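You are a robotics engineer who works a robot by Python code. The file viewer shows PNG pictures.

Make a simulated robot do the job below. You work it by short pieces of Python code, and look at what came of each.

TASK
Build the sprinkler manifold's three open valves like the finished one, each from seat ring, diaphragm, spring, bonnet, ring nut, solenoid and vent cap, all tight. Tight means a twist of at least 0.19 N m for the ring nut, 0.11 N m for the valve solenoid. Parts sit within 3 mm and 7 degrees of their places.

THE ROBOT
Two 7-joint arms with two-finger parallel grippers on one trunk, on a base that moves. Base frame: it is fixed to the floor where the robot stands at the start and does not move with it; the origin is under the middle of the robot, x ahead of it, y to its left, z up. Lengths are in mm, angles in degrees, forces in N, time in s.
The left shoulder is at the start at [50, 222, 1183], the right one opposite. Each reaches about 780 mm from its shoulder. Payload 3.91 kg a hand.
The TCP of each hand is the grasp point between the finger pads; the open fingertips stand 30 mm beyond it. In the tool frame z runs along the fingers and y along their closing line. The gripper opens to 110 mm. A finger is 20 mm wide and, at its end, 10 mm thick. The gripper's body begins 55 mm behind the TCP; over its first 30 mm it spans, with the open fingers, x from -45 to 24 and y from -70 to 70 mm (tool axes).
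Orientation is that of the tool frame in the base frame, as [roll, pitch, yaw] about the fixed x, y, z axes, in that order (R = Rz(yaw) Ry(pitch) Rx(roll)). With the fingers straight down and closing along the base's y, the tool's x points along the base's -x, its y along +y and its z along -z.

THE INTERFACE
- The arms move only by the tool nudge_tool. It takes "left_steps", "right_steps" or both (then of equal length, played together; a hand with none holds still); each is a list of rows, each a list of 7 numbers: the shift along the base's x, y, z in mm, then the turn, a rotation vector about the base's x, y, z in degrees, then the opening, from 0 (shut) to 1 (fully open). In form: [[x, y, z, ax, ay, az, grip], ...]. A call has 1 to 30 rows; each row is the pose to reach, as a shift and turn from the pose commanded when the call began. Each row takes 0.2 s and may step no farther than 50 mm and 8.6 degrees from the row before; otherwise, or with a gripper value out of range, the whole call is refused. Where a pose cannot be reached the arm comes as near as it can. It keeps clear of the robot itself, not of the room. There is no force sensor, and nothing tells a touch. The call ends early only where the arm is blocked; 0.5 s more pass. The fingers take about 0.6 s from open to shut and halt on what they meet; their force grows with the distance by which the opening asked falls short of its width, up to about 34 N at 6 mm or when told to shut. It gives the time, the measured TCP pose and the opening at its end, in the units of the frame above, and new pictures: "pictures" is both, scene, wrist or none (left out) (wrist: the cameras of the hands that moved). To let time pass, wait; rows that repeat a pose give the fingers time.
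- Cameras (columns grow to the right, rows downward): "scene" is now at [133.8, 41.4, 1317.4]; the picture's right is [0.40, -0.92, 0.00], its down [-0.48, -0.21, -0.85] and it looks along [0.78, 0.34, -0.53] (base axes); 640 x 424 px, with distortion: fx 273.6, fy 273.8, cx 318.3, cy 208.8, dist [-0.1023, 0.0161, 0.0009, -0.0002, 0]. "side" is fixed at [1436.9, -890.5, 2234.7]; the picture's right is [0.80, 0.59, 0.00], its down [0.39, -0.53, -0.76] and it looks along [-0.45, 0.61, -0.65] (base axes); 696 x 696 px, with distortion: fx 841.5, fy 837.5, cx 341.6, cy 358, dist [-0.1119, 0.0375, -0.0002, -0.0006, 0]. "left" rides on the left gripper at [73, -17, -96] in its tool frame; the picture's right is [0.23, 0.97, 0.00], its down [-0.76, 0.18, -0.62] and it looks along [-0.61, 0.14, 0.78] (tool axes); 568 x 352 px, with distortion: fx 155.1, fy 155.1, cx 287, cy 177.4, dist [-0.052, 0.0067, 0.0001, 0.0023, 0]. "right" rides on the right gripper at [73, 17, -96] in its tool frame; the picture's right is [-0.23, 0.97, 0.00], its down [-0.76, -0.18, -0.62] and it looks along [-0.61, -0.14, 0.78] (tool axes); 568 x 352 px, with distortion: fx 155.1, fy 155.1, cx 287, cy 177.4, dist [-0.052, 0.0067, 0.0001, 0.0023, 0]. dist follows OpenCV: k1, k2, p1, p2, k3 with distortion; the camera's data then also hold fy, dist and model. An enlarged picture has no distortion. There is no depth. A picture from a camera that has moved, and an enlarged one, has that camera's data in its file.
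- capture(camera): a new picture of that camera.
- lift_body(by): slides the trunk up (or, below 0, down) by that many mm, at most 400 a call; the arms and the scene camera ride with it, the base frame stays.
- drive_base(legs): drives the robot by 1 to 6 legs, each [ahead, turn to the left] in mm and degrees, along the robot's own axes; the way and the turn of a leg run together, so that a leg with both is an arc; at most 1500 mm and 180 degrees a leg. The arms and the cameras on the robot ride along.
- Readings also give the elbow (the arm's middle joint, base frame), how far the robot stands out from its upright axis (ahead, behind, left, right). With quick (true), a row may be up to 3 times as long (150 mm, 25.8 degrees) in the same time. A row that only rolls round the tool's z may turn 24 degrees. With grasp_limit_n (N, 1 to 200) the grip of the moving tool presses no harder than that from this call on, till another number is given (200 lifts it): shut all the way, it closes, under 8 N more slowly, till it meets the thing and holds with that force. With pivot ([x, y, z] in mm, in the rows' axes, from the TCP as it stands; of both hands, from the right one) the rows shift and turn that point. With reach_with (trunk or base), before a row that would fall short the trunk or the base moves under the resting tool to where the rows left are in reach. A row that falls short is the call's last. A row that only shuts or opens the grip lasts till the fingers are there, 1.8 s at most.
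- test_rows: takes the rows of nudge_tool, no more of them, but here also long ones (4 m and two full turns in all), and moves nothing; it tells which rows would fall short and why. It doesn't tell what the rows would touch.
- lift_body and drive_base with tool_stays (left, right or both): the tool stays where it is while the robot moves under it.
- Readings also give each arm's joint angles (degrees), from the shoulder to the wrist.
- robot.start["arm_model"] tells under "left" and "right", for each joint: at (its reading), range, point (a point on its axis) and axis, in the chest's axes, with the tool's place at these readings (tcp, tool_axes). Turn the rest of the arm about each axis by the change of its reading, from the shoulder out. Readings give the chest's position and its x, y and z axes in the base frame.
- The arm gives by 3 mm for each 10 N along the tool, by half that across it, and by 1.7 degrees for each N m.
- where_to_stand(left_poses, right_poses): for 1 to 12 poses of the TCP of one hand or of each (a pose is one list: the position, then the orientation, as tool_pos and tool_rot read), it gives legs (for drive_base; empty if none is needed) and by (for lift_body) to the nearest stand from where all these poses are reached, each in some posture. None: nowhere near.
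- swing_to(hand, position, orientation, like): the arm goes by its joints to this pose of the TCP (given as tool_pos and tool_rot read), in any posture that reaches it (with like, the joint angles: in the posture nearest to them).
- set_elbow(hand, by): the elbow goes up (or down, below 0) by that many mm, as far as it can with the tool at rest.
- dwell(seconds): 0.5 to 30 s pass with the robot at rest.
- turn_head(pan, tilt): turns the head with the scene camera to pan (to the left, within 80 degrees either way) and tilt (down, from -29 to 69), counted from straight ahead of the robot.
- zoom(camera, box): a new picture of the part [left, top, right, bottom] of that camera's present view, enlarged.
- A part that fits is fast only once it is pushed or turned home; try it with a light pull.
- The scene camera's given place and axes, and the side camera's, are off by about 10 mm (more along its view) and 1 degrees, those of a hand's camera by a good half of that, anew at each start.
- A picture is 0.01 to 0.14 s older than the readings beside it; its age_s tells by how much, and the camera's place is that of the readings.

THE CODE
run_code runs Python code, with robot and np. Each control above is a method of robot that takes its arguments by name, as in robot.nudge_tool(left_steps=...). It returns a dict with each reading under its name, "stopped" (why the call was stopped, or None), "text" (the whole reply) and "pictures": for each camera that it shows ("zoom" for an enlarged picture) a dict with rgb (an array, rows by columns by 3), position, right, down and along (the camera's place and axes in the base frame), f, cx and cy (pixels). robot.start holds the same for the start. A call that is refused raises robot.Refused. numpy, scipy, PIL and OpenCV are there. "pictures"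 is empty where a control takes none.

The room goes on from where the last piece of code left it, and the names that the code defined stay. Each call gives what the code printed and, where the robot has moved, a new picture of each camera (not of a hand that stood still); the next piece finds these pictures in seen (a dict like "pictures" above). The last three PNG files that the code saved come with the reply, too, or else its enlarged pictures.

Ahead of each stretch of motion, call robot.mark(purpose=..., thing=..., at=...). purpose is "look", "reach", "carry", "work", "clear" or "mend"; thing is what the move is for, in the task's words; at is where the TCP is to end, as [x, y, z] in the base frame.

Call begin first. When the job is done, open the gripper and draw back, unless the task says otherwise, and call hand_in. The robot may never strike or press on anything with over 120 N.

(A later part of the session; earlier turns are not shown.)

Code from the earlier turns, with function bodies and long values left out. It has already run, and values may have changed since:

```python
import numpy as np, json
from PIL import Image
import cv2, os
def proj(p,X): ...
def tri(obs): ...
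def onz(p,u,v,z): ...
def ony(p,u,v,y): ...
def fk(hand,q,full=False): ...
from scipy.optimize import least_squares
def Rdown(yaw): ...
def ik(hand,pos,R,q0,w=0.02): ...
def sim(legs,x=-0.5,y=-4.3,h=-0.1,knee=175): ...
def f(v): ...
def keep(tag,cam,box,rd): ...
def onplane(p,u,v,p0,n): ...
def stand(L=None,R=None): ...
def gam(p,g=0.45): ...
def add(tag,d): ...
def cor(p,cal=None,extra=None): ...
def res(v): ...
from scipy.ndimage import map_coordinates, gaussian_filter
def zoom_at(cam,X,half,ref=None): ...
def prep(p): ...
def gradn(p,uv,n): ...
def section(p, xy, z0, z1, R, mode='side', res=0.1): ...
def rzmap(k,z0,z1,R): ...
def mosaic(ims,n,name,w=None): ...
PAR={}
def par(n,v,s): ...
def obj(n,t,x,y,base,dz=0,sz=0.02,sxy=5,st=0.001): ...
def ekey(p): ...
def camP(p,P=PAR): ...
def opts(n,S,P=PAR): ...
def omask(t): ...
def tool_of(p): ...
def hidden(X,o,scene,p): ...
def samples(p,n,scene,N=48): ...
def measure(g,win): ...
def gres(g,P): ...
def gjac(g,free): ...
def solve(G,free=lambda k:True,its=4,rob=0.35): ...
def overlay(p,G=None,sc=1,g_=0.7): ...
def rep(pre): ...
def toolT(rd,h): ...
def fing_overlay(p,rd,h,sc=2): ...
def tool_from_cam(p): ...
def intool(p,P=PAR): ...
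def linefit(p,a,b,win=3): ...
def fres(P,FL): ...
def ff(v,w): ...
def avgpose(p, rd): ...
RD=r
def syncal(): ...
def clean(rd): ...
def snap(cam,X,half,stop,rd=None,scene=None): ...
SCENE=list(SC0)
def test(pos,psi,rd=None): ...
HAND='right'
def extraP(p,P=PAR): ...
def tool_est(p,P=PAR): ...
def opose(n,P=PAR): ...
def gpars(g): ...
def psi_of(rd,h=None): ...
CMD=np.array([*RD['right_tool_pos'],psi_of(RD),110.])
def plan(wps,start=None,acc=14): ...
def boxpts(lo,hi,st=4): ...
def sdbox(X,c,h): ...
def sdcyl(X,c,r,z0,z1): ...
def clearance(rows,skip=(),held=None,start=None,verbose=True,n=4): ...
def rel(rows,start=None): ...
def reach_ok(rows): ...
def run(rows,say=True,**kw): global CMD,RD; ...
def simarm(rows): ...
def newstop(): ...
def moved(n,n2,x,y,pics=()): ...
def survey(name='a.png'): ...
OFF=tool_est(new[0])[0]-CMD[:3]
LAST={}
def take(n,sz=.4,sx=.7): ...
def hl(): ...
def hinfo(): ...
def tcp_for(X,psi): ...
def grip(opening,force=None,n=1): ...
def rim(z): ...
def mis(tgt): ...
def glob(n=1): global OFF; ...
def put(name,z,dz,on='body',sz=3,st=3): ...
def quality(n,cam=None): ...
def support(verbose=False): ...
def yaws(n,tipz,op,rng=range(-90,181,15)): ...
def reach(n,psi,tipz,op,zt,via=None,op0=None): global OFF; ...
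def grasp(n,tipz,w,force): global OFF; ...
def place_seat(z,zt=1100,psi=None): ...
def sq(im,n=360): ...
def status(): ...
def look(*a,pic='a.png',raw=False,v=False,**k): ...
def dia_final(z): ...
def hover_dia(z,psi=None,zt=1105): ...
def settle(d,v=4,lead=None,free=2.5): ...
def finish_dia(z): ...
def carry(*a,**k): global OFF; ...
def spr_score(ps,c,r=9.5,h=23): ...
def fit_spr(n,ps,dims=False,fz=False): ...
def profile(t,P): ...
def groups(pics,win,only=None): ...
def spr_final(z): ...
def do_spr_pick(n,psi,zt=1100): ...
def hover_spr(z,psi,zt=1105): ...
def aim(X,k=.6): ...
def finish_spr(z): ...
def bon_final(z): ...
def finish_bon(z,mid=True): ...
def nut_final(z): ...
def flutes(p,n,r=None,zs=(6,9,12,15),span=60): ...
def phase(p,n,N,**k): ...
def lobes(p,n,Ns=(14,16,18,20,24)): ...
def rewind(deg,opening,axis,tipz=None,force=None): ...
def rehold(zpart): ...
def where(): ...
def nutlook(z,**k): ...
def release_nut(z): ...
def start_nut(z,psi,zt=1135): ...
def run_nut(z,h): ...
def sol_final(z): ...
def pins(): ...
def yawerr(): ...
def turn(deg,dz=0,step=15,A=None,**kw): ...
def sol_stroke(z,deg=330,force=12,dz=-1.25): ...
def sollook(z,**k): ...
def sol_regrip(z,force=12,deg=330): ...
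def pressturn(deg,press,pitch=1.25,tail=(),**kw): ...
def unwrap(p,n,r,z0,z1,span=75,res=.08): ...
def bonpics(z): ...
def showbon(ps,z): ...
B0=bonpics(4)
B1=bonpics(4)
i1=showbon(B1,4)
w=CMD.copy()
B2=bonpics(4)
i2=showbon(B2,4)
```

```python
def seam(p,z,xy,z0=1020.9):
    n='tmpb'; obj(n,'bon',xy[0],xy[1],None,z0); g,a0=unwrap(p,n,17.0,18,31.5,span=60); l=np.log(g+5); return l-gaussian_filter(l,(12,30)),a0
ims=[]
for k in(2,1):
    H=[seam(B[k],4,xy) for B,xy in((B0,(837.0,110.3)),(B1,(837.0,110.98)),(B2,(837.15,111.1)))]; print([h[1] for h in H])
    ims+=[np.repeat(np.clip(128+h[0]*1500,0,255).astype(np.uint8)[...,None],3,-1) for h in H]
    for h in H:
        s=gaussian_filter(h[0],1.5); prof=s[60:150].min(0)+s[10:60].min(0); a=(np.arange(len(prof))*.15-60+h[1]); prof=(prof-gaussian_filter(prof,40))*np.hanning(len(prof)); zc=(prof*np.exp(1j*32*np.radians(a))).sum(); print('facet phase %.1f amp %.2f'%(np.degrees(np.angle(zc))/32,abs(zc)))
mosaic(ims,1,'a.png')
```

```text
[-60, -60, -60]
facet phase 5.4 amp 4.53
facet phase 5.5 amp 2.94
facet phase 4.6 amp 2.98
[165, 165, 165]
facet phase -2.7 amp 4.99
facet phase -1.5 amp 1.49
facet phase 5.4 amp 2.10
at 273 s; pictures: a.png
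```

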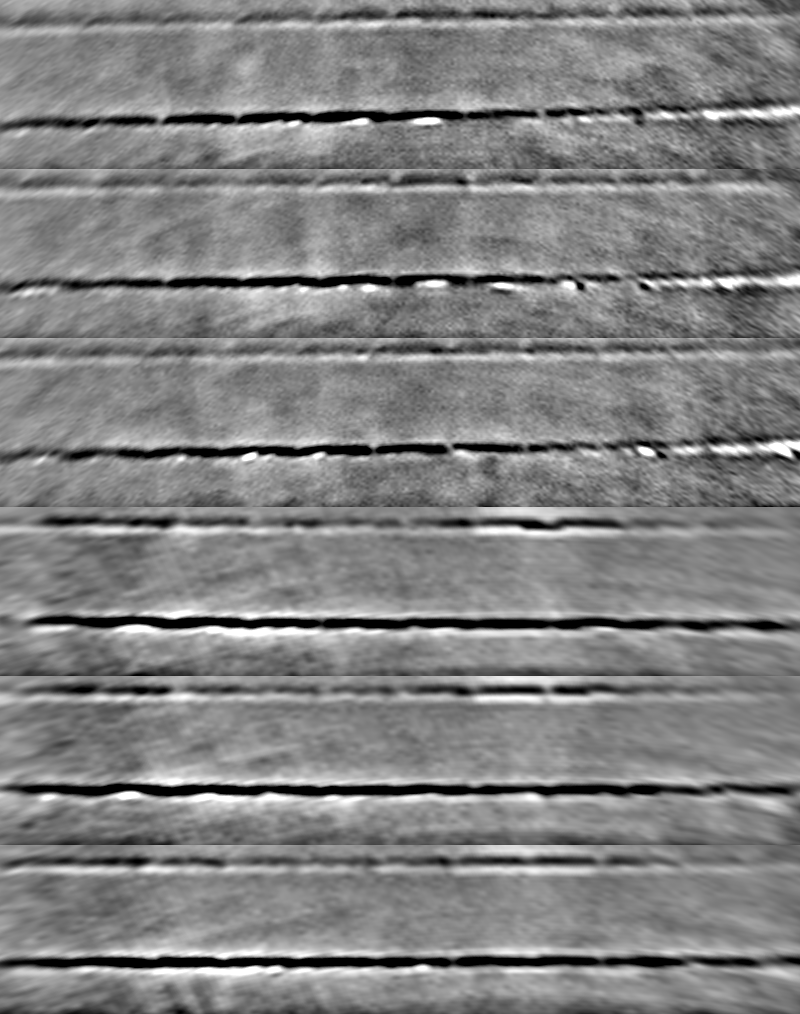

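```python
w=CMD.copy(); run([w+[0,0,-dz,0,0] for dz in(0.5,2,4,5.5)],grasp_limit_n=34); sollook(4,pic=None); B3=bonpics(4); s3=where()
w=CMD.copy(); run([w+[0,0,0,-a,0] for a in(4,10,16.9)]); sollook(4,pic='b.png'); B4=bonpics(4); s4=where()
def seams(BS,z,k=(2,1)):
    ims=[]
    for kk in k: ims+=[np.repeat(np.clip(128+seam(B[kk],z,xy)[0]*1500,0,255).astype(np.uint8)[...,None],3,-1) for B,xy in BS]
    return ims
mosaic(seams([(B3,s3),(B4,s4)],4),1,'a.png')
```

```text
t=273.9 err [ 0.33 -0.32 12.3 ] dyaw 0.3 tilt 0.2 -0.2 gap 26.3 q [66, 82, -52, 70, 82, -102, -125] elb z 1231 chest 1243
tool [ 837.52  110.61 1098.04] OFF [ 0.25 -1.01 11.14] extra [-0.32  0.02  0.13] | held [  0.77  -0.11 -43.58   0.08  -0.09] | Vbon4 [ 837.31  110.86 1021.15] tilt -0.3 -0.4 | Vnut4 [ 837.85  110.36 1016.31] tilt 0.0 -0.1
  sol [ 837.08  111.1  1054.46] gap 0.21 pins [161.4, 140.2, 10.0] yaw err 0.23
t=274.9 err [-0.07 -2.32 10.  ] dyaw 0.2 tilt 0.2 -0.2 gap 26.3 q [66, 81, -52, 70, 82, -102, -108] elb z 1230 chest 1243
tool [ 837.41  110.81 1096.72] OFF [ 0.14 -0.8   9.82] extra [-0.45  0.76  0.56] | held [  0.29  -0.02 -42.5    0.03  -0.1 ] | Vbon4 [ 837.37  110.88 1021.14] tilt -0.3 -0.4 | Vnut4 [ 837.81  110.43 1016.25] tilt -0.0 -0.1
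  sol [ 837.43  111.03 1054.22] gap -0.02 pins [161.1, 123.0, 9.3] yaw err 0.20
at 275 s; pictures: scene, right, side, b.png, a.png
```

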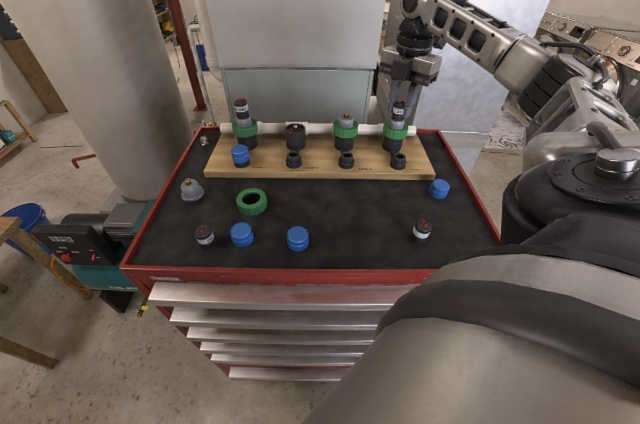

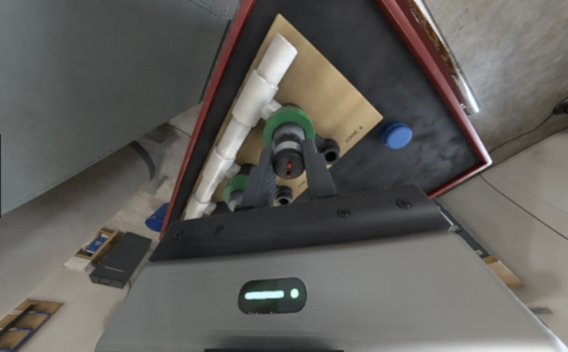

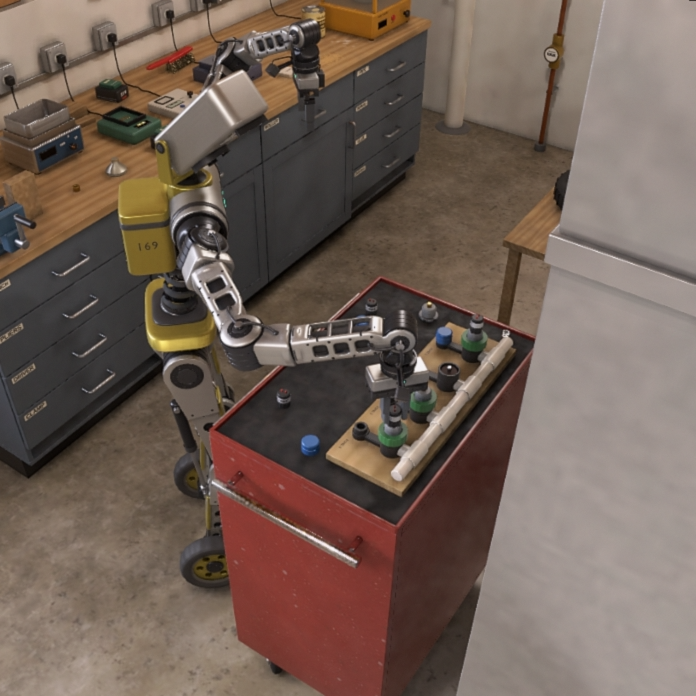

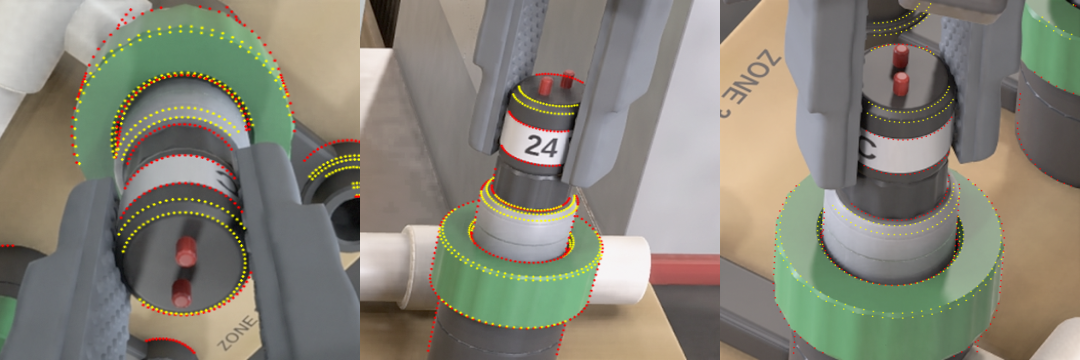

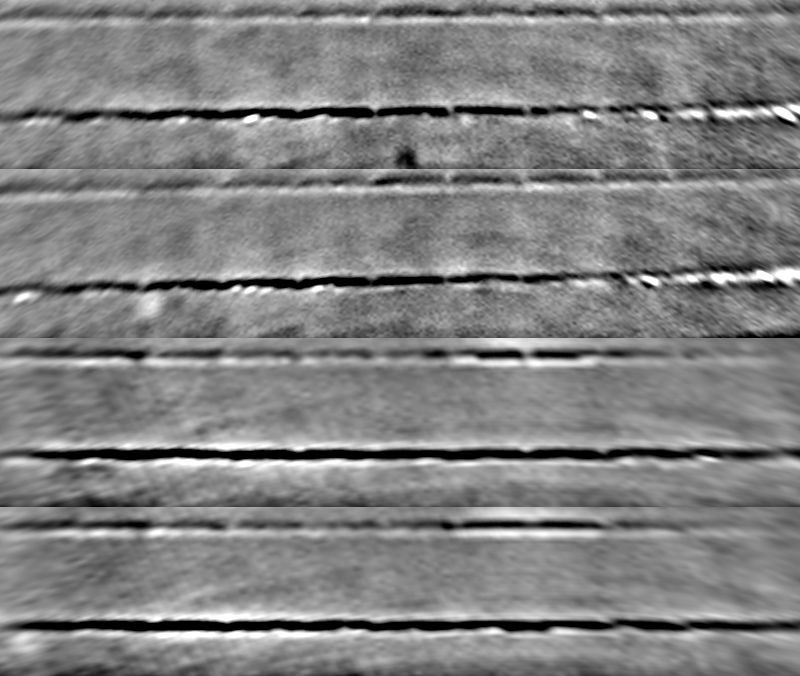

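```python
BS=[(B4,s4)]; a0=pins()[0]
for i in range(3):
    turn(50.6,-.3,A=[8,22,38,50.6]); sollook(4,pic='b.png'); BS.append((bonpics(4),where()))
    if yawerr()>.45 or abs((pins()[0]-a0+90)%180-90)>4: break
mosaic(seams(BS,4,(2,)),1,'a.png')
```

```text
t=276.0 err [-0.34 -1.92 10.  ] dyaw 0.3 tilt 0.3 -0.2 gap 26.3 q [69, 82, -56, 70, 82, -101, -58] elb z 1231 chest 1243
tool [ 837.44  109.37 1096.93] OFF [ 0.41 -2.15 10.33] extra [ 0.59 -0.11  0.32] | held [  0.32   0.48 -42.73  -0.     0.07] | Vbon4 [ 838.12  109.94 1020.76] tilt 0.1 -0.3 | Vnut4 [ 837.91  110.45 1016.37] tilt -0.0 -0.0
  sol [ 837.2   109.55 1054.19] gap 0.33 pins [161.9, 73.3, 10.0] yaw err 0.33
t=277.2 err [-0.22 -1.36 10.2 ] dyaw 0.4 tilt 0.2 0.2 gap 26.3 q [67, 82, -53, 70, 82, -101, -7] elb z 1233 chest 1243
tool [ 836.48  109.8  1097.15] OFF [-0.14 -1.46 10.85] extra [0.11 0.03 0.78] | held [  0.28   0.03 -43.17   0.08   0.44] | Vbon4 [ 838.54  110.17 1020.17] tilt 0.1 -0.1 | Vnut4 [ 837.72  110.53 1016.14] tilt -0.0 -0.1
  sol [ 836.91  109.96 1053.99] gap 0.72 pins [162.3, 23.2, 15.9] yaw err 0.39
t=278.5 err [ 1.07 -1.09 12.  ] dyaw 0.1 tilt -0.1 0.4 gap 26.3 q [65, 82, -51, 70, 82, -102, 44] elb z 1232 chest 1243
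tool [ 836.35  110.28 1097.28] OFF [-0.19 -1.21 11.28] extra [-0.64  0.14  0.04] | held [  0.28  -0.02 -42.9   -0.     0.23] | Vbon4 [ 837.48  110.09 1020.76] tilt 0.1 -0.1 | Vnut4 [ 837.8   110.44 1016.33] tilt -0.0 -0.0
  sol [ 836.95  110.21 1054.38] gap 0.53 pins [162.5, 152.6, 15.8] yaw err 0.16
at 278 s; pictures: scene, right, side, b.png, a.png
```

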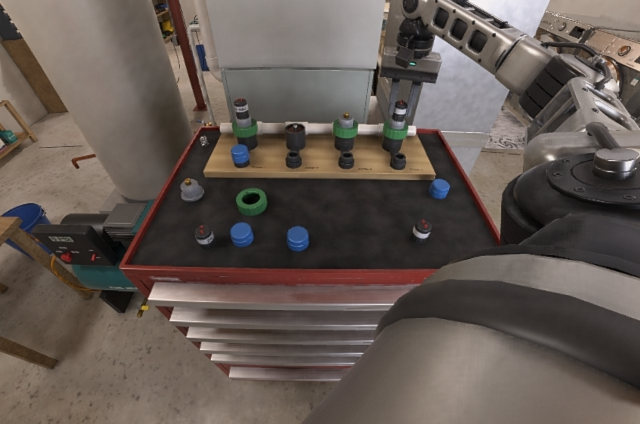

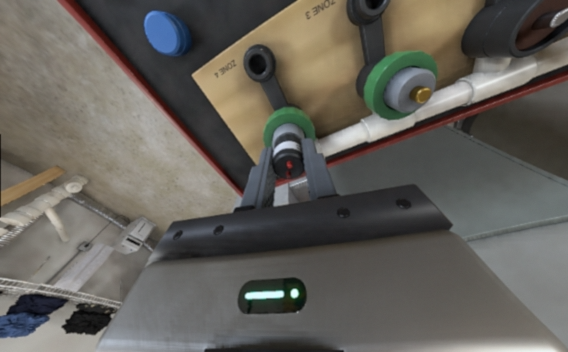

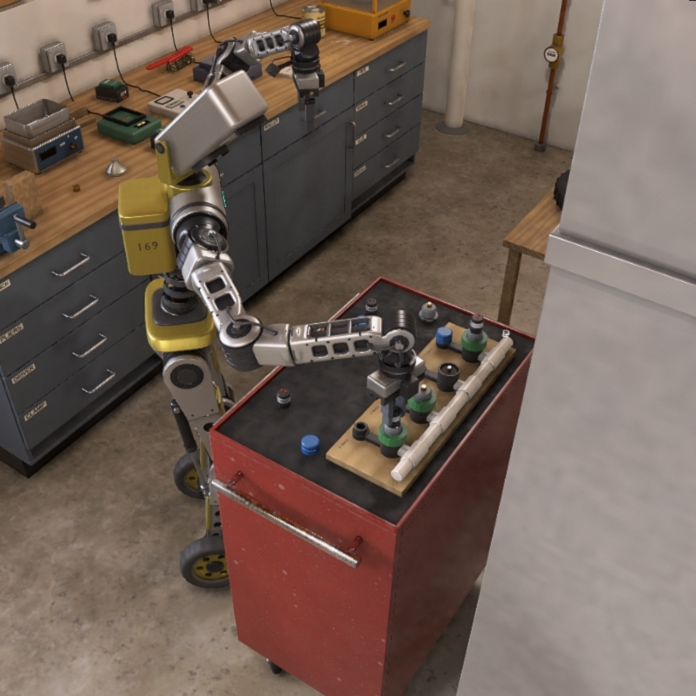

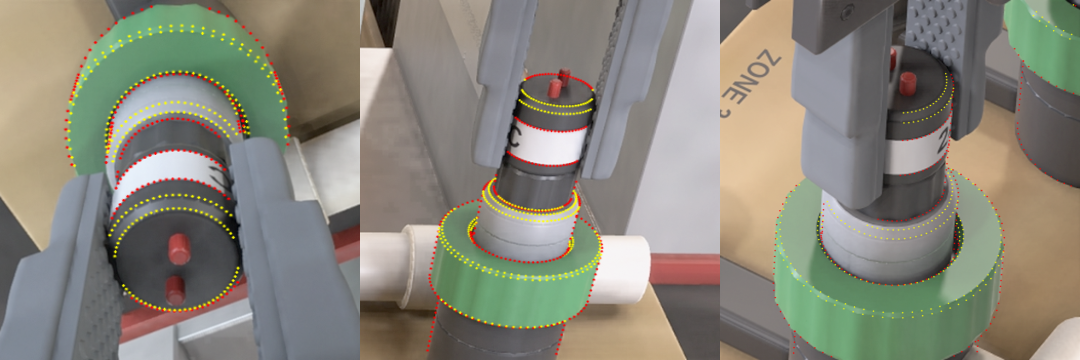

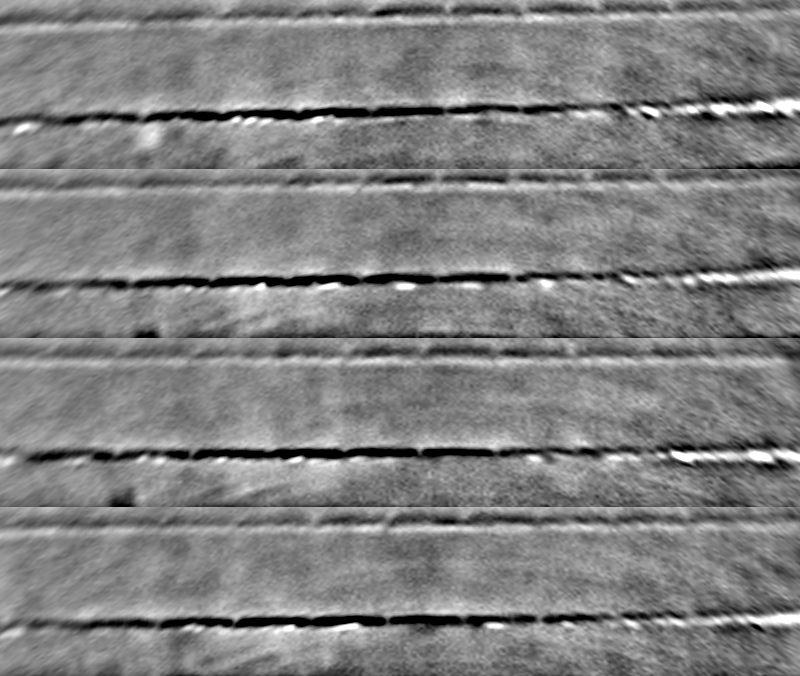

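```python
def spacing(p,xy,zb=1020.6,zs=1054.2,dbg=False):
    """height of the label's lower edge over the bonnet's lower seam, on one common axis"""
    q=camP(p); L=np.log(np.asarray(p['rgb'],float).mean(-1)+5); k=q['f']/((np.array([*xy[:2],1055])-q['position'])@q['along']); o=q['position'][:2]-xy[:2]; a0=np.arctan2(o[1],o[0])
    def prof(r,zc,an,half):
        zz=zc+np.arange(-half,half+.01,.04); X=np.stack(np.broadcast_arrays(xy[0]+r*np.cos(an)[:,None],xy[1]+r*np.sin(an)[:,None],zz[None]),-1); uv=proj(q,X.reshape(-1,3)); H,W=L.shape
        ok=((uv[:,0]>1)&(uv[:,0]<W-2)&(uv[:,1]>1)&(uv[:,1]<H-2)).reshape(X.shape[:2]).all(1)
        return zz,map_coordinates(L,[uv[:,1],uv[:,0]],order=3,mode='nearest').reshape(X.shape[:2]),ok
    an=a0+np.radians(np.arange(-50,51,2.)); zz,Pf,ok1=prof(17.0,zb+22.6,an,2.4); s=gaussian_filter(Pf,(0,4),order=(0,2)); j=s[:,8:-8].argmax(1)+8; z1=zz[j]; w1=ok1&(s[np.arange(len(j)),j]>.3*np.median(s.max(1)))
    zz,Pf,ok2=prof(14.0,zs+17.35,an,2.4); s=gaussian_filter(Pf,(0,4),order=(0,1)); j=s.argmax(1); z2=zz[j]; w2=ok2&(s.max(1)>.6*np.percentile(s.max(1),85))&(Pf[:,-1]-Pf[:,0]>.6)
    if w2.sum()<8: return None
    t=an-a0; A=np.vstack([np.stack([t*0+1,t*0,np.tan(t)],-1)[w1],np.stack([t*0,t*0+1,np.tan(t)],-1)[w2]]); b=np.r_[z1[w1],z2[w2]]
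    x=least_squares(lambda x:A@x-b,[np.median(z1[w1]),np.median(z2[w2]),0],loss='cauchy',f_scale=.08).x
    return round(x[1]-x[0],2),int(w2.sum())
st=LAST['ps'][0]['stop']; c0=opose('sol0')[0]
print('finished',[spacing(snap(cam,c0+[0,0,3],24,st),c0) for cam in('scene','side')])
print('now',[spacing(snap(cam,where()+[0,0,3],24,st),where()) for cam in('scene','side')])
for nm,(B,xy) in zip(['B0','B1','B2','B3','B4','B5','B6','B7'],[(B0,np.array([837,110.3])),(B1,np.array([837,111.])),(B2,np.array([837.15,111.1])),(B3,s3)]+BS): print(nm,[spacing(B[k],xy[:2]) for k in(1,2)])
```

```text
finished [(np.float64(28.39), 51), (np.float64(28.35), 51)]
now [(np.float64(28.69), 51), (np.float64(28.57), 30)]
B0 [(np.float64(28.88), 21), (np.float64(28.75), 14)]
B1 [(np.float64(28.79), 39), (np.float64(28.61), 11)]
B2 [(np.float64(28.84), 51), (np.float64(28.59), 35)]
B3 [(np.float64(28.8), 51), (np.float64(28.61), 35)]
B4 [(np.float64(28.82), 45), (np.float64(28.56), 47)]
B5 [(np.float64(28.75), 14), (np.float64(28.59), 40)]
B6 [(np.float64(28.76), 24), (np.float64(28.66), 8)]
B7 [(np.float64(28.71), 51), (np.float64(28.53), 30)]
at 278 s; pictures: 997_zoom.png, 999_zoom.png, 1000_zoom.png
```

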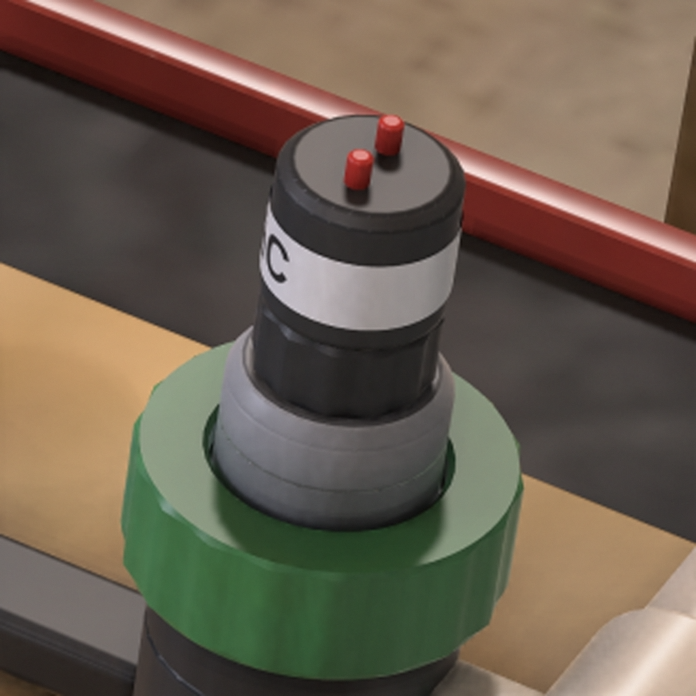

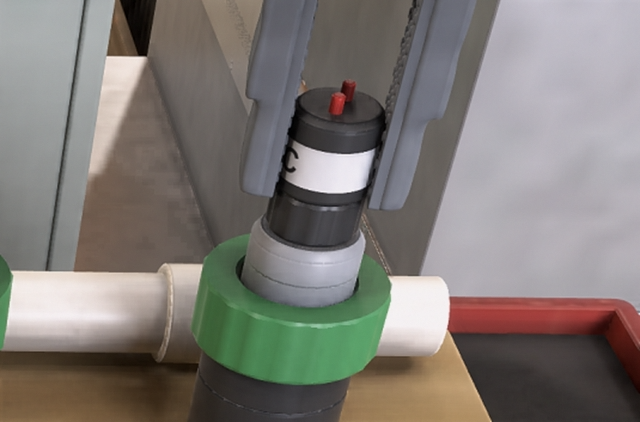

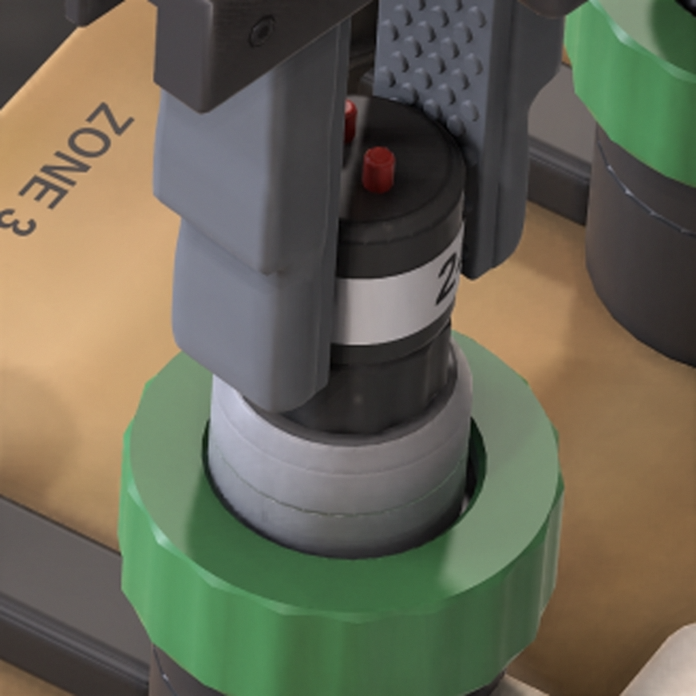

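```python
w=CMD.copy(); a=np.radians(w[3]-7); sd_=np.array([-np.sin(a),np.cos(a),0])
run([w+[*(sd_*l-[0,0,dz]),-an,0] for l,dz,an in((1,2,0),(2,4,0),(3.3,5.5,1),(3.3,5.5,5),(3.3,5.5,10),(3.3,5.5,14))]); sollook(4,pic='b.png')
def spc(): 
    st=LAST['ps'][0]['stop']; return [spacing(snap(cam,where()+[0,0,3],24,st),where()) for cam in('scene','side')]
print(spc(),RD['right_tool_rot'])
```

```text
t=279.9 err [-0.6  -4.54 17.8 ] dyaw 0.3 tilt -0.2 0.8 gap 26.3 q [64, 81, -50, 70, 81, -102, 58] elb z 1226 chest 1243
tool [ 836.32  111.01 1097.5 ] OFF [-1.18 -3.64 17.  ] extra [-0.22  0.27 -0.01] | held [  0.41  -0.01 -42.98  -0.15   0.43] | Vbon4 [ 837.16  110.71 1021.28] tilt -0.0 -0.3 | Vnut4 [ 837.81  110.31 1016.4 ] tilt -0.0 -0.1
  sol [ 837.3   110.71 1054.52] gap 0.14 pins [19.7, 176.0, 16.3] yaw err 0.41
[(np.float64(28.76), 51), (np.float64(28.5), 38)] [179.8, 0.8, 156.2]
at 280 s; pictures: scene, right, side, b.png
```

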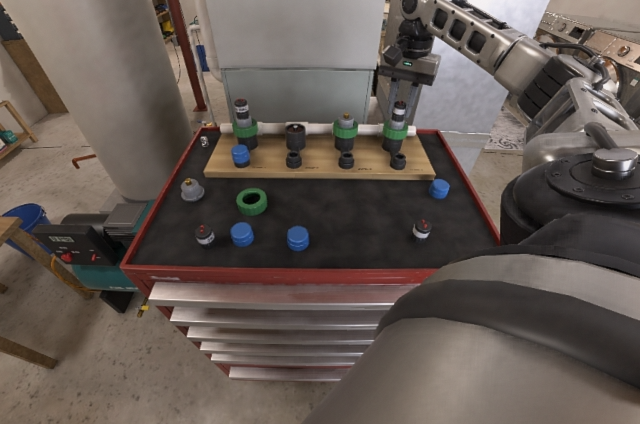

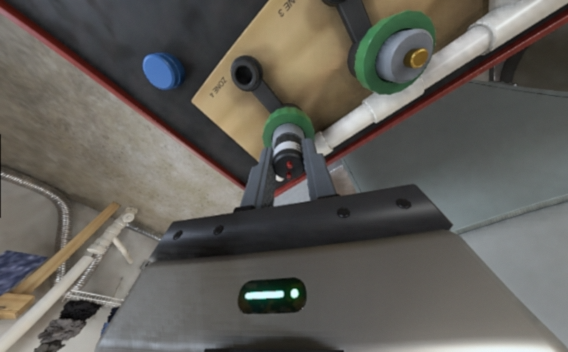

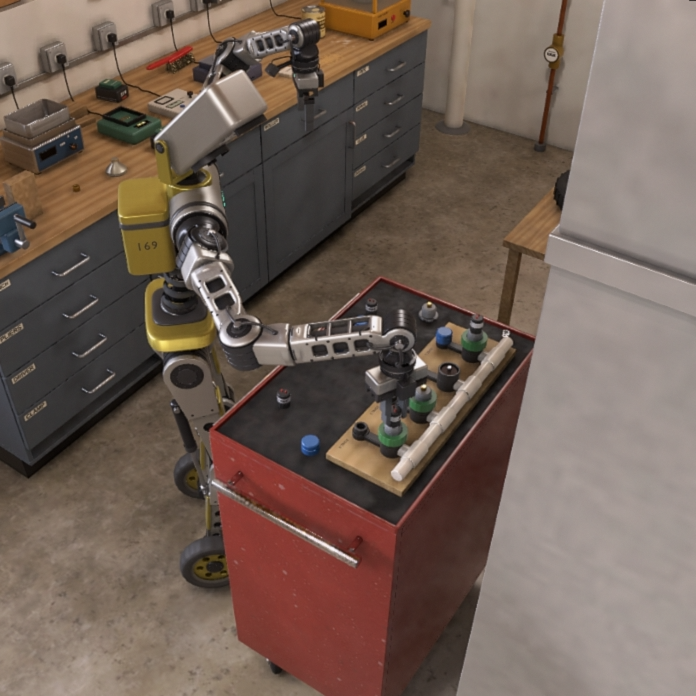

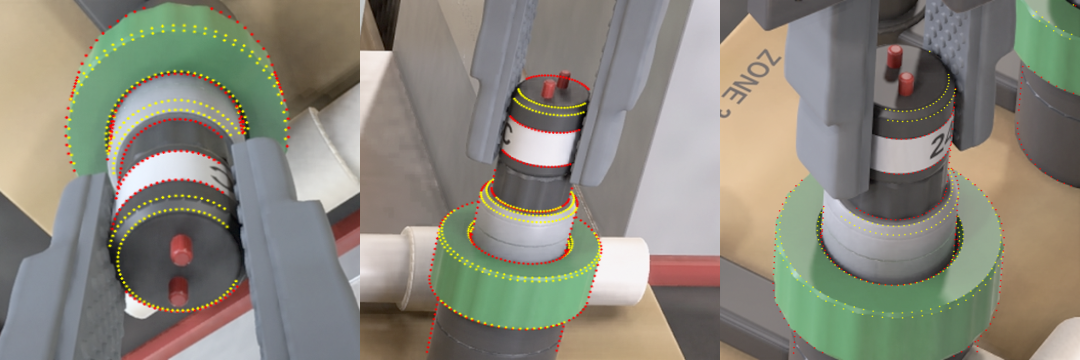

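```python
BS=[BS[-1],(bonpics(4),where())]
for i in range(2):
    w=CMD.copy(); run([w+[0,0,0,-2,0],w+[0,0,0,-4.5,0]]); sollook(4,pic=None); BS.append((bonpics(4),where()))
print(spc()); mosaic(seams(BS,4,(2,)),1,'a.png')
```

```text
t=280.6 err [-0.5  -4.24 17.8 ] dyaw 0.2 tilt -0.1 0.8 gap 26.3 q [69, 82, -56, 70, 82, -101, 62] elb z 1230 chest 1243
tool [ 836.37  111.44 1097.48] OFF [-1.13 -3.2  16.98] extra [-0.38 -0.02 -0.07] | held [  0.47   0.   -43.09  -0.11   0.45] | Vbon4 [ 837.19  111.05 1021.12] tilt -0.1 -0.3 | Vnut4 [ 837.7   110.43 1016.25] tilt -0.0 -0.1
  sol [ 837.33  111.07 1054.4 ] gap 0.18 pins [25.1, 176.8, 17.4] yaw err 0.27
t=281.3 err [-0.6  -4.14 17.8 ] dyaw 0.2 tilt -0.3 0.7 gap 26.3 q [69, 82, -56, 70, 82, -101, 67] elb z 1230 chest 1243
tool [ 836.34  111.24 1097.45] OFF [-1.16 -3.41 16.95] extra [-0.27  0.49  0.03] | held [  0.34   0.04 -42.94  -0.08   0.4 ] | Vbon4 [ 837.22  110.9  1021.26] tilt -0.1 -0.3 | Vnut4 [ 837.75  110.32 1016.4 ] tilt -0.0 -0.1
  sol [ 837.18  110.99 1054.51] gap 0.15 pins [164.2, 131.3, 10.0] yaw err 0.24
[(np.float64(28.74), 47), (np.float64(28.57), 43)]
at 281 s; pictures: scene, right, side, a.png
```

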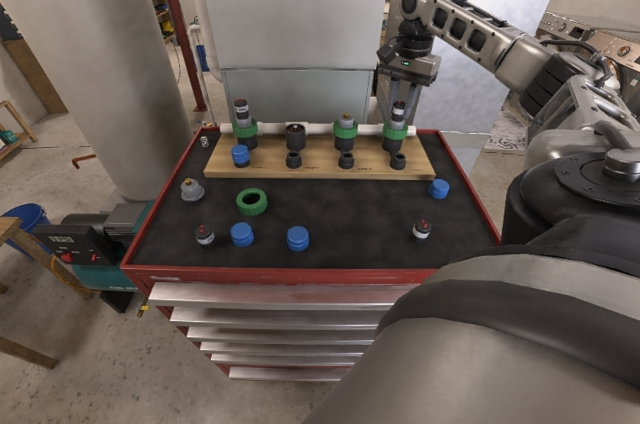

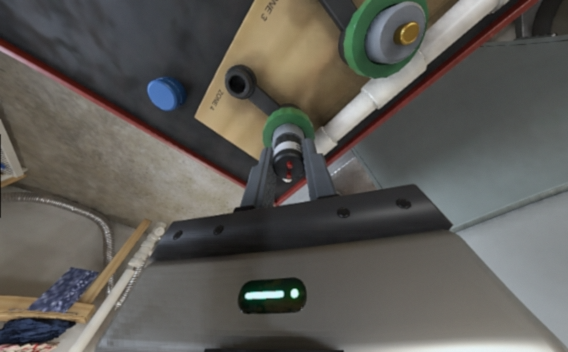

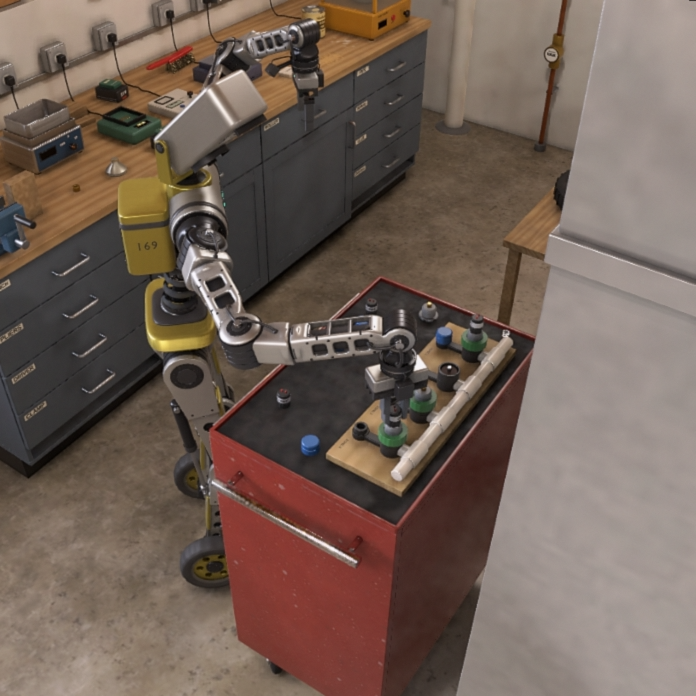

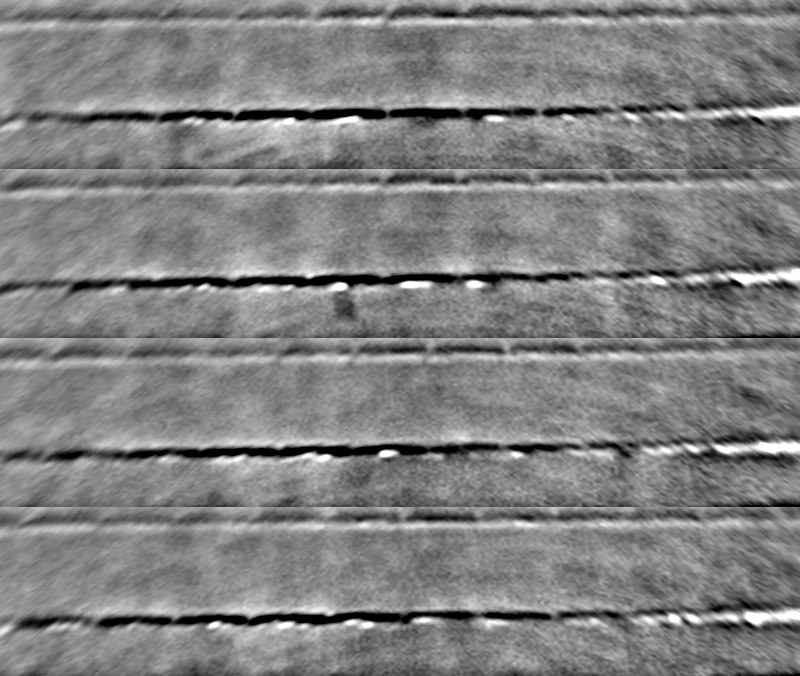

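```python
def fineyaw(z):
    sp=newstop(); full=snap(HAND,CMD[:3]+OFF-[0,0,60],60,sp); ps=[full]; q=camP(full); fp=dict(robot.capture(camera=HAND)['pictures'][HAND],cam=HAND); fq=cor(fp)
    for n in('Vnut3','Vnut4','Vnut2','vent3','vent4','vent2','capC','capB','capA','solC','nutA','nut0','cap0'):
        if n in SCENE:
            c=opose(n)[0]+[0,0,12]; uv=proj(fq,c)[0]
            if (c-fq['position'])@fq['along']>60 and 40<uv[0]<528 and 25<uv[1]<200 and not hidden(c[None],fq['position'],[],full)[0]: ps.append(snap(HAND,c,45,sp))
    for p in ps: p['scene']=[n for n in p['scene'] if not n.startswith('Vbon')]
    for win in(1.5,.8): sd=solve(groups(ps,win),free=lambda k:k.startswith(HAND+'@'+sp+'.'),rob=.35)
    t,U=tool_est(full); y=(np.degrees(np.arctan2(U[1,0],U[0,0]))-CMD[3]+180)%360-180; print('  fine yaw err %.2f (+-%.2f, %d pictures)'%(y,sd[HAND+'@'+sp+'.5'],len(ps))); return y
y=[fineyaw(4)]
w=CMD.copy(); run([w+[0,0,0,1,0],w+[0,0,0,2,0]]); y.append(fineyaw(4))
w=CMD.copy(); run([w+[0,0,0,-1.5,0],w+[0,0,0,-3,0],w+[0,0,0,-4,0]]); y.append(fineyaw(4))
print('torque at rest about',((y[0]+y[2])/2-y[1])/2/1.7); Image.new('RGB',(8,8)).save('a.png')
```

```text
fine yaw err 0.21 (+-0.03, 5 pictures)
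t=281.9 err [-0.4  -4.04 17.8 ] dyaw -1.1 tilt -0.1 0.7 gap 26.3 q [69, 82, -56, 70, 82, -101, 66] elb z 1232 chest 1243
  fine yaw err -0.99 (+-0.03, 5 pictures)
t=282.7 err [-0.7  -2.14 18.6 ] dyaw 0.3 tilt -0.2 0.7 gap 26.3 q [69, 82, -56, 70, 82, -101, 69] elb z 1232 chest 1243
  fine yaw err 0.24 (+-0.03, 5 pictures)
torque at rest about 0.35876354151905415
at 283 s; pictures: scene, side, a.png
```

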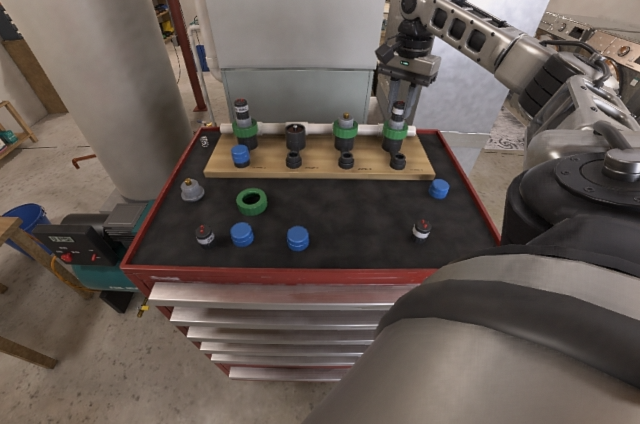

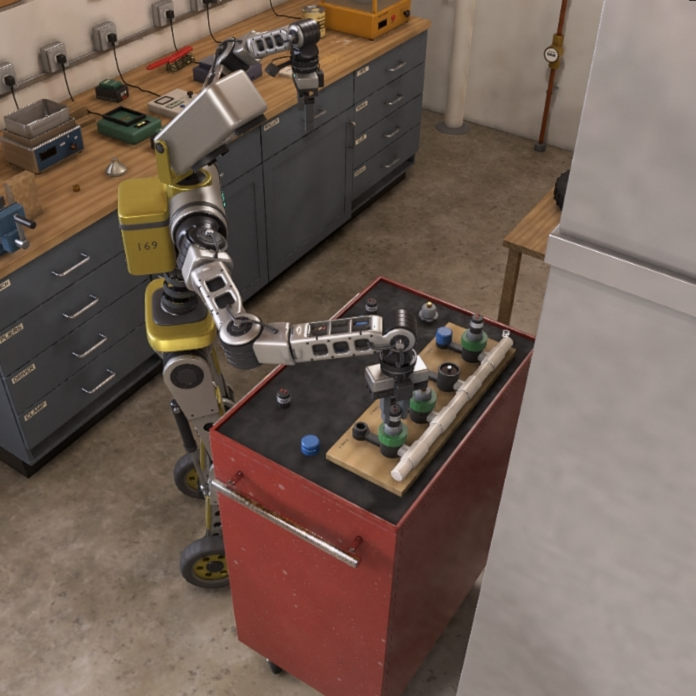

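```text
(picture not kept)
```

```python
def release_sol(z):
    c=where(); d=np.array(RD[HAND+'_tool_pos'])-CMD[:3]-[.4,-.4,1.2]; robot.mark(purpose='clear',thing='solenoid',at=[float(v) for v in RD[HAND+'_tool_pos']]); w=CMD.copy()
    run([w+[*(d*f),0,0] for f in(.35,.75,1)],say=False); grip(42); put('Vsol%s'%z,z,c[2]-PAR['board'],sz=1,st=1)
    look(X=sol_final(z)+[0,0,3],half=45,free=['Vsol%s'%z,'Vbon%s'%z,'Vnut%s'%z],keepdb=False,pic='b.png',wins=((1.5,.8),(.8,.3))); c=opose('Vsol%s'%z)[0]; st=LAST['ps'][0]['stop']
    print('label over seam',[spacing(snap(cam,c+[0,0,3],24,st),c) for cam in('scene','side')],'yaw err %.2f'%yawerr())
release_sol(4); support(); yaws('solA',12,42,range(0,181,15)); os.remove('a.png')
```

```text
t=284.2 err [ 0.  -2.   2.4] dyaw 0.2 tilt -0.3 0.0 gap 42.2 q [69, 82, -55, 71, 83, -102, 69] elb z 1233 chest 1244
tool [ 836.35  111.07 1099.98] OFF [-0.05 -1.83  2.08] extra [-0.36 -0.4  -0.07] | Vsol4 [ 837.8   110.84 1054.47] tilt -0.4 -0.4 | Vbon4 [ 837.34  111.1  1021.28] tilt -0.1 -0.3 | Vnut4 [ 837.87  110.3  1016.39] tilt -0.0 -0.1
label over seam [(np.float64(28.81), 51), (np.float64(28.56), 51)] yaw err 0.15
doubtful {} unseen []
solA {0: 10, 15: 12, 30: 10, 45: 12, 60: 14, 75: 13, 90: 14, 105: 13, 120: 13, 135: 16, 150: 17, 165: 12, 180: 10}
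at 284 s; pictures: scene, right, left, side, b.png
```

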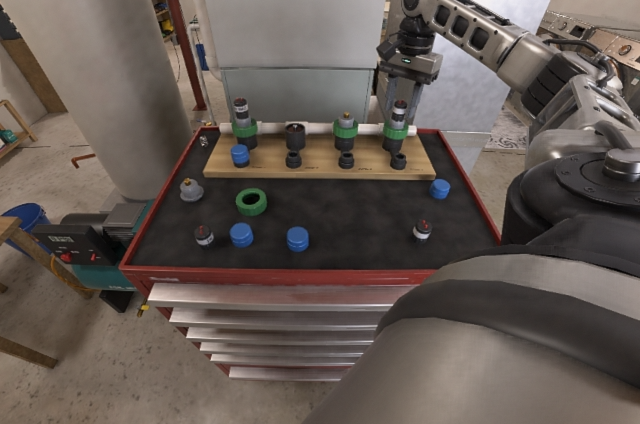

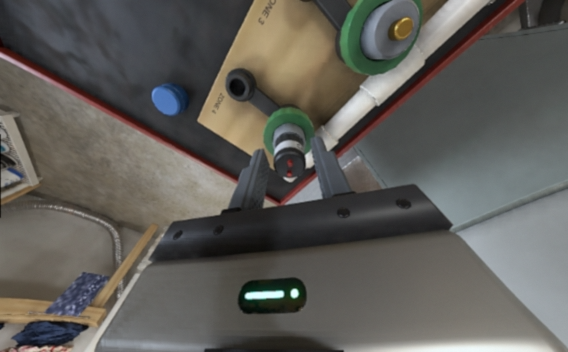

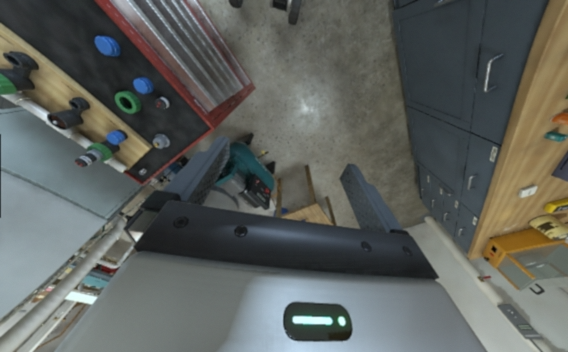

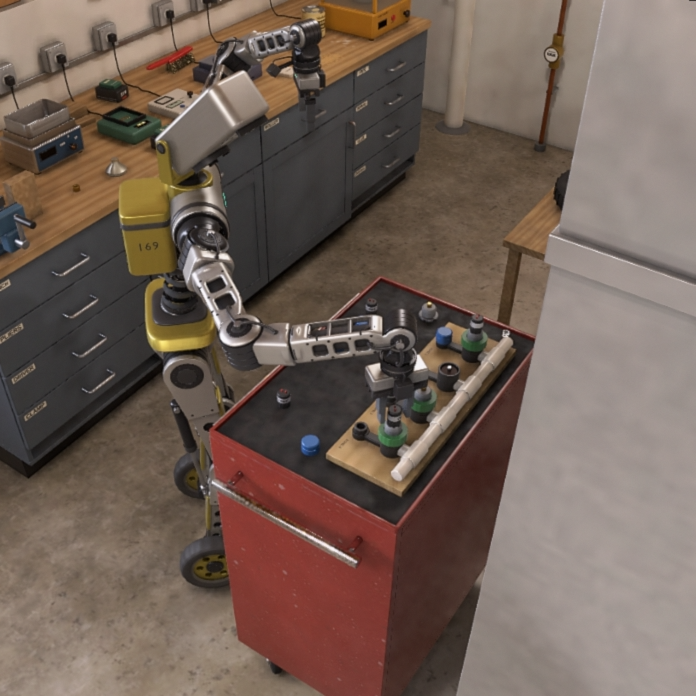

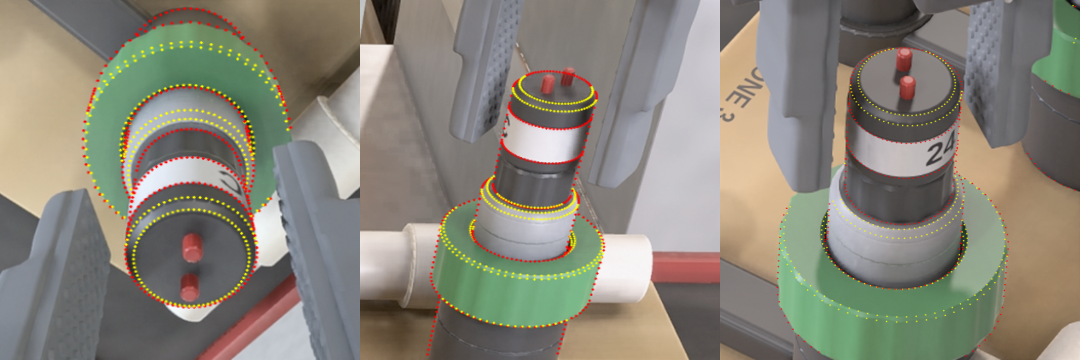

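```python
def start_sol(z,psi,zt=1150):
    carry(sol_final(z)+[0,0,13],psi,zt,'solenoid',end=sol_final(z),skip=['Vbon%s'%z]); b='Vbon%s'%z
    for k in'xy': par(b+'.'+k,PAR[b+'.'+k],.7)
    look(half=45,free=[b,'Vnut%s'%z],keepdb=False,pic='b.png'); q=quality(LAST['inst']); assert q[0]<.45
    d=aim(sol_final(z)+[0,0,4.7-2.5],.7); assert np.hypot(*d[:2])<3; settle(d,v=4,free=2.5); g=sollook(z); assert where()[2]<sol_final(z)[2]+5.6
reach('solA',90,12,42,1170)
grasp('solA',12,27.3,24)
start_sol(3,208,1155)
```

```text
rows 23 clear: [('Vsol4', 5.8), ('solA', 15.7), ('Vbon4', 23.2), ('rimF', 42.1)]
t=289.5 err [ 1.29 -0.17 -1.17] dyaw 0.1 tilt 0.0 -0.2 gap 42.2 q [87, 36, -88, 101, 88, -91, 22] elb z 1228 chest 1243
tool [ 534.12  475.15 1039.73] OFF [ 1.11 -0.02 -2.15] extra [0.47 0.3  0.02] | solA [533.68 473.92 959.33] tilt 0.0 0.0
rows 5 clear: [('rimF', 13.1), ('capA', 31.6), ('nutA', 55.1), ('bonB', 75.5)]
t=291.7 err [1.85 0.13 1.73] dyaw 0.1 tilt 0.0 -0.2 gap 26.3 q [83, 36, -90, 100, 84, -87, 22] elb z 1210 chest 1243
held at [  0.  -0. -42.] gap 26.3
rows 20 clear: [('Vnut3', 30.3), ('capA', 34.4), ('body3', 42.5), ('rimF', 42.9)]
t=296.5 err [ 0.17 -0.54  0.81] dyaw 0.0 tilt -0.3 -0.1 gap 26.2 q [91, 68, -80, 68, 86, -100, -161] elb z 1248 chest 1243
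tool [ 832.12  228.55 1109.35] OFF [-0.21 -0.79 -0.04] extra [-0.5  -0.36 -0.56] | held [  0.29   0.04 -43.56  -0.44  -0.79] | Vbon3 [ 832.68  228.39 1020.41] tilt 0.0 -0.0 | Vnut3 [ 832.66  228.1  1016.34] tilt -0.0 0.0
  to go [ 0.58  0.13 -9.52]
t=297.7 err [ 0.08 -1.4   3.75] dyaw -0.1 tilt 0.2 -0.1 gap 26.2 q [90, 68, -80, 67, 86, -99, -162] elb z 1247 chest 1243
tool [ 832.84  228.27 1102.57] OFF [ 0.23 -1.23  2.62] extra [-0.05 -0.1  -0.49] | held [  0.03   0.01 -43.56  -0.2   -0.46] | Vbon3 [ 832.89  228.42 1021.03] tilt -0.1 -0.2 | Vnut3 [ 832.54  228.2  1016.35] tilt 0.0 0.1
  sol [ 832.85  228.39 1059.02] gap 4.88 pins [108.2, 136.2, 10.0] yaw err -0.02
at 298 s; pictures: scene, right, side, b.png, a.png
```

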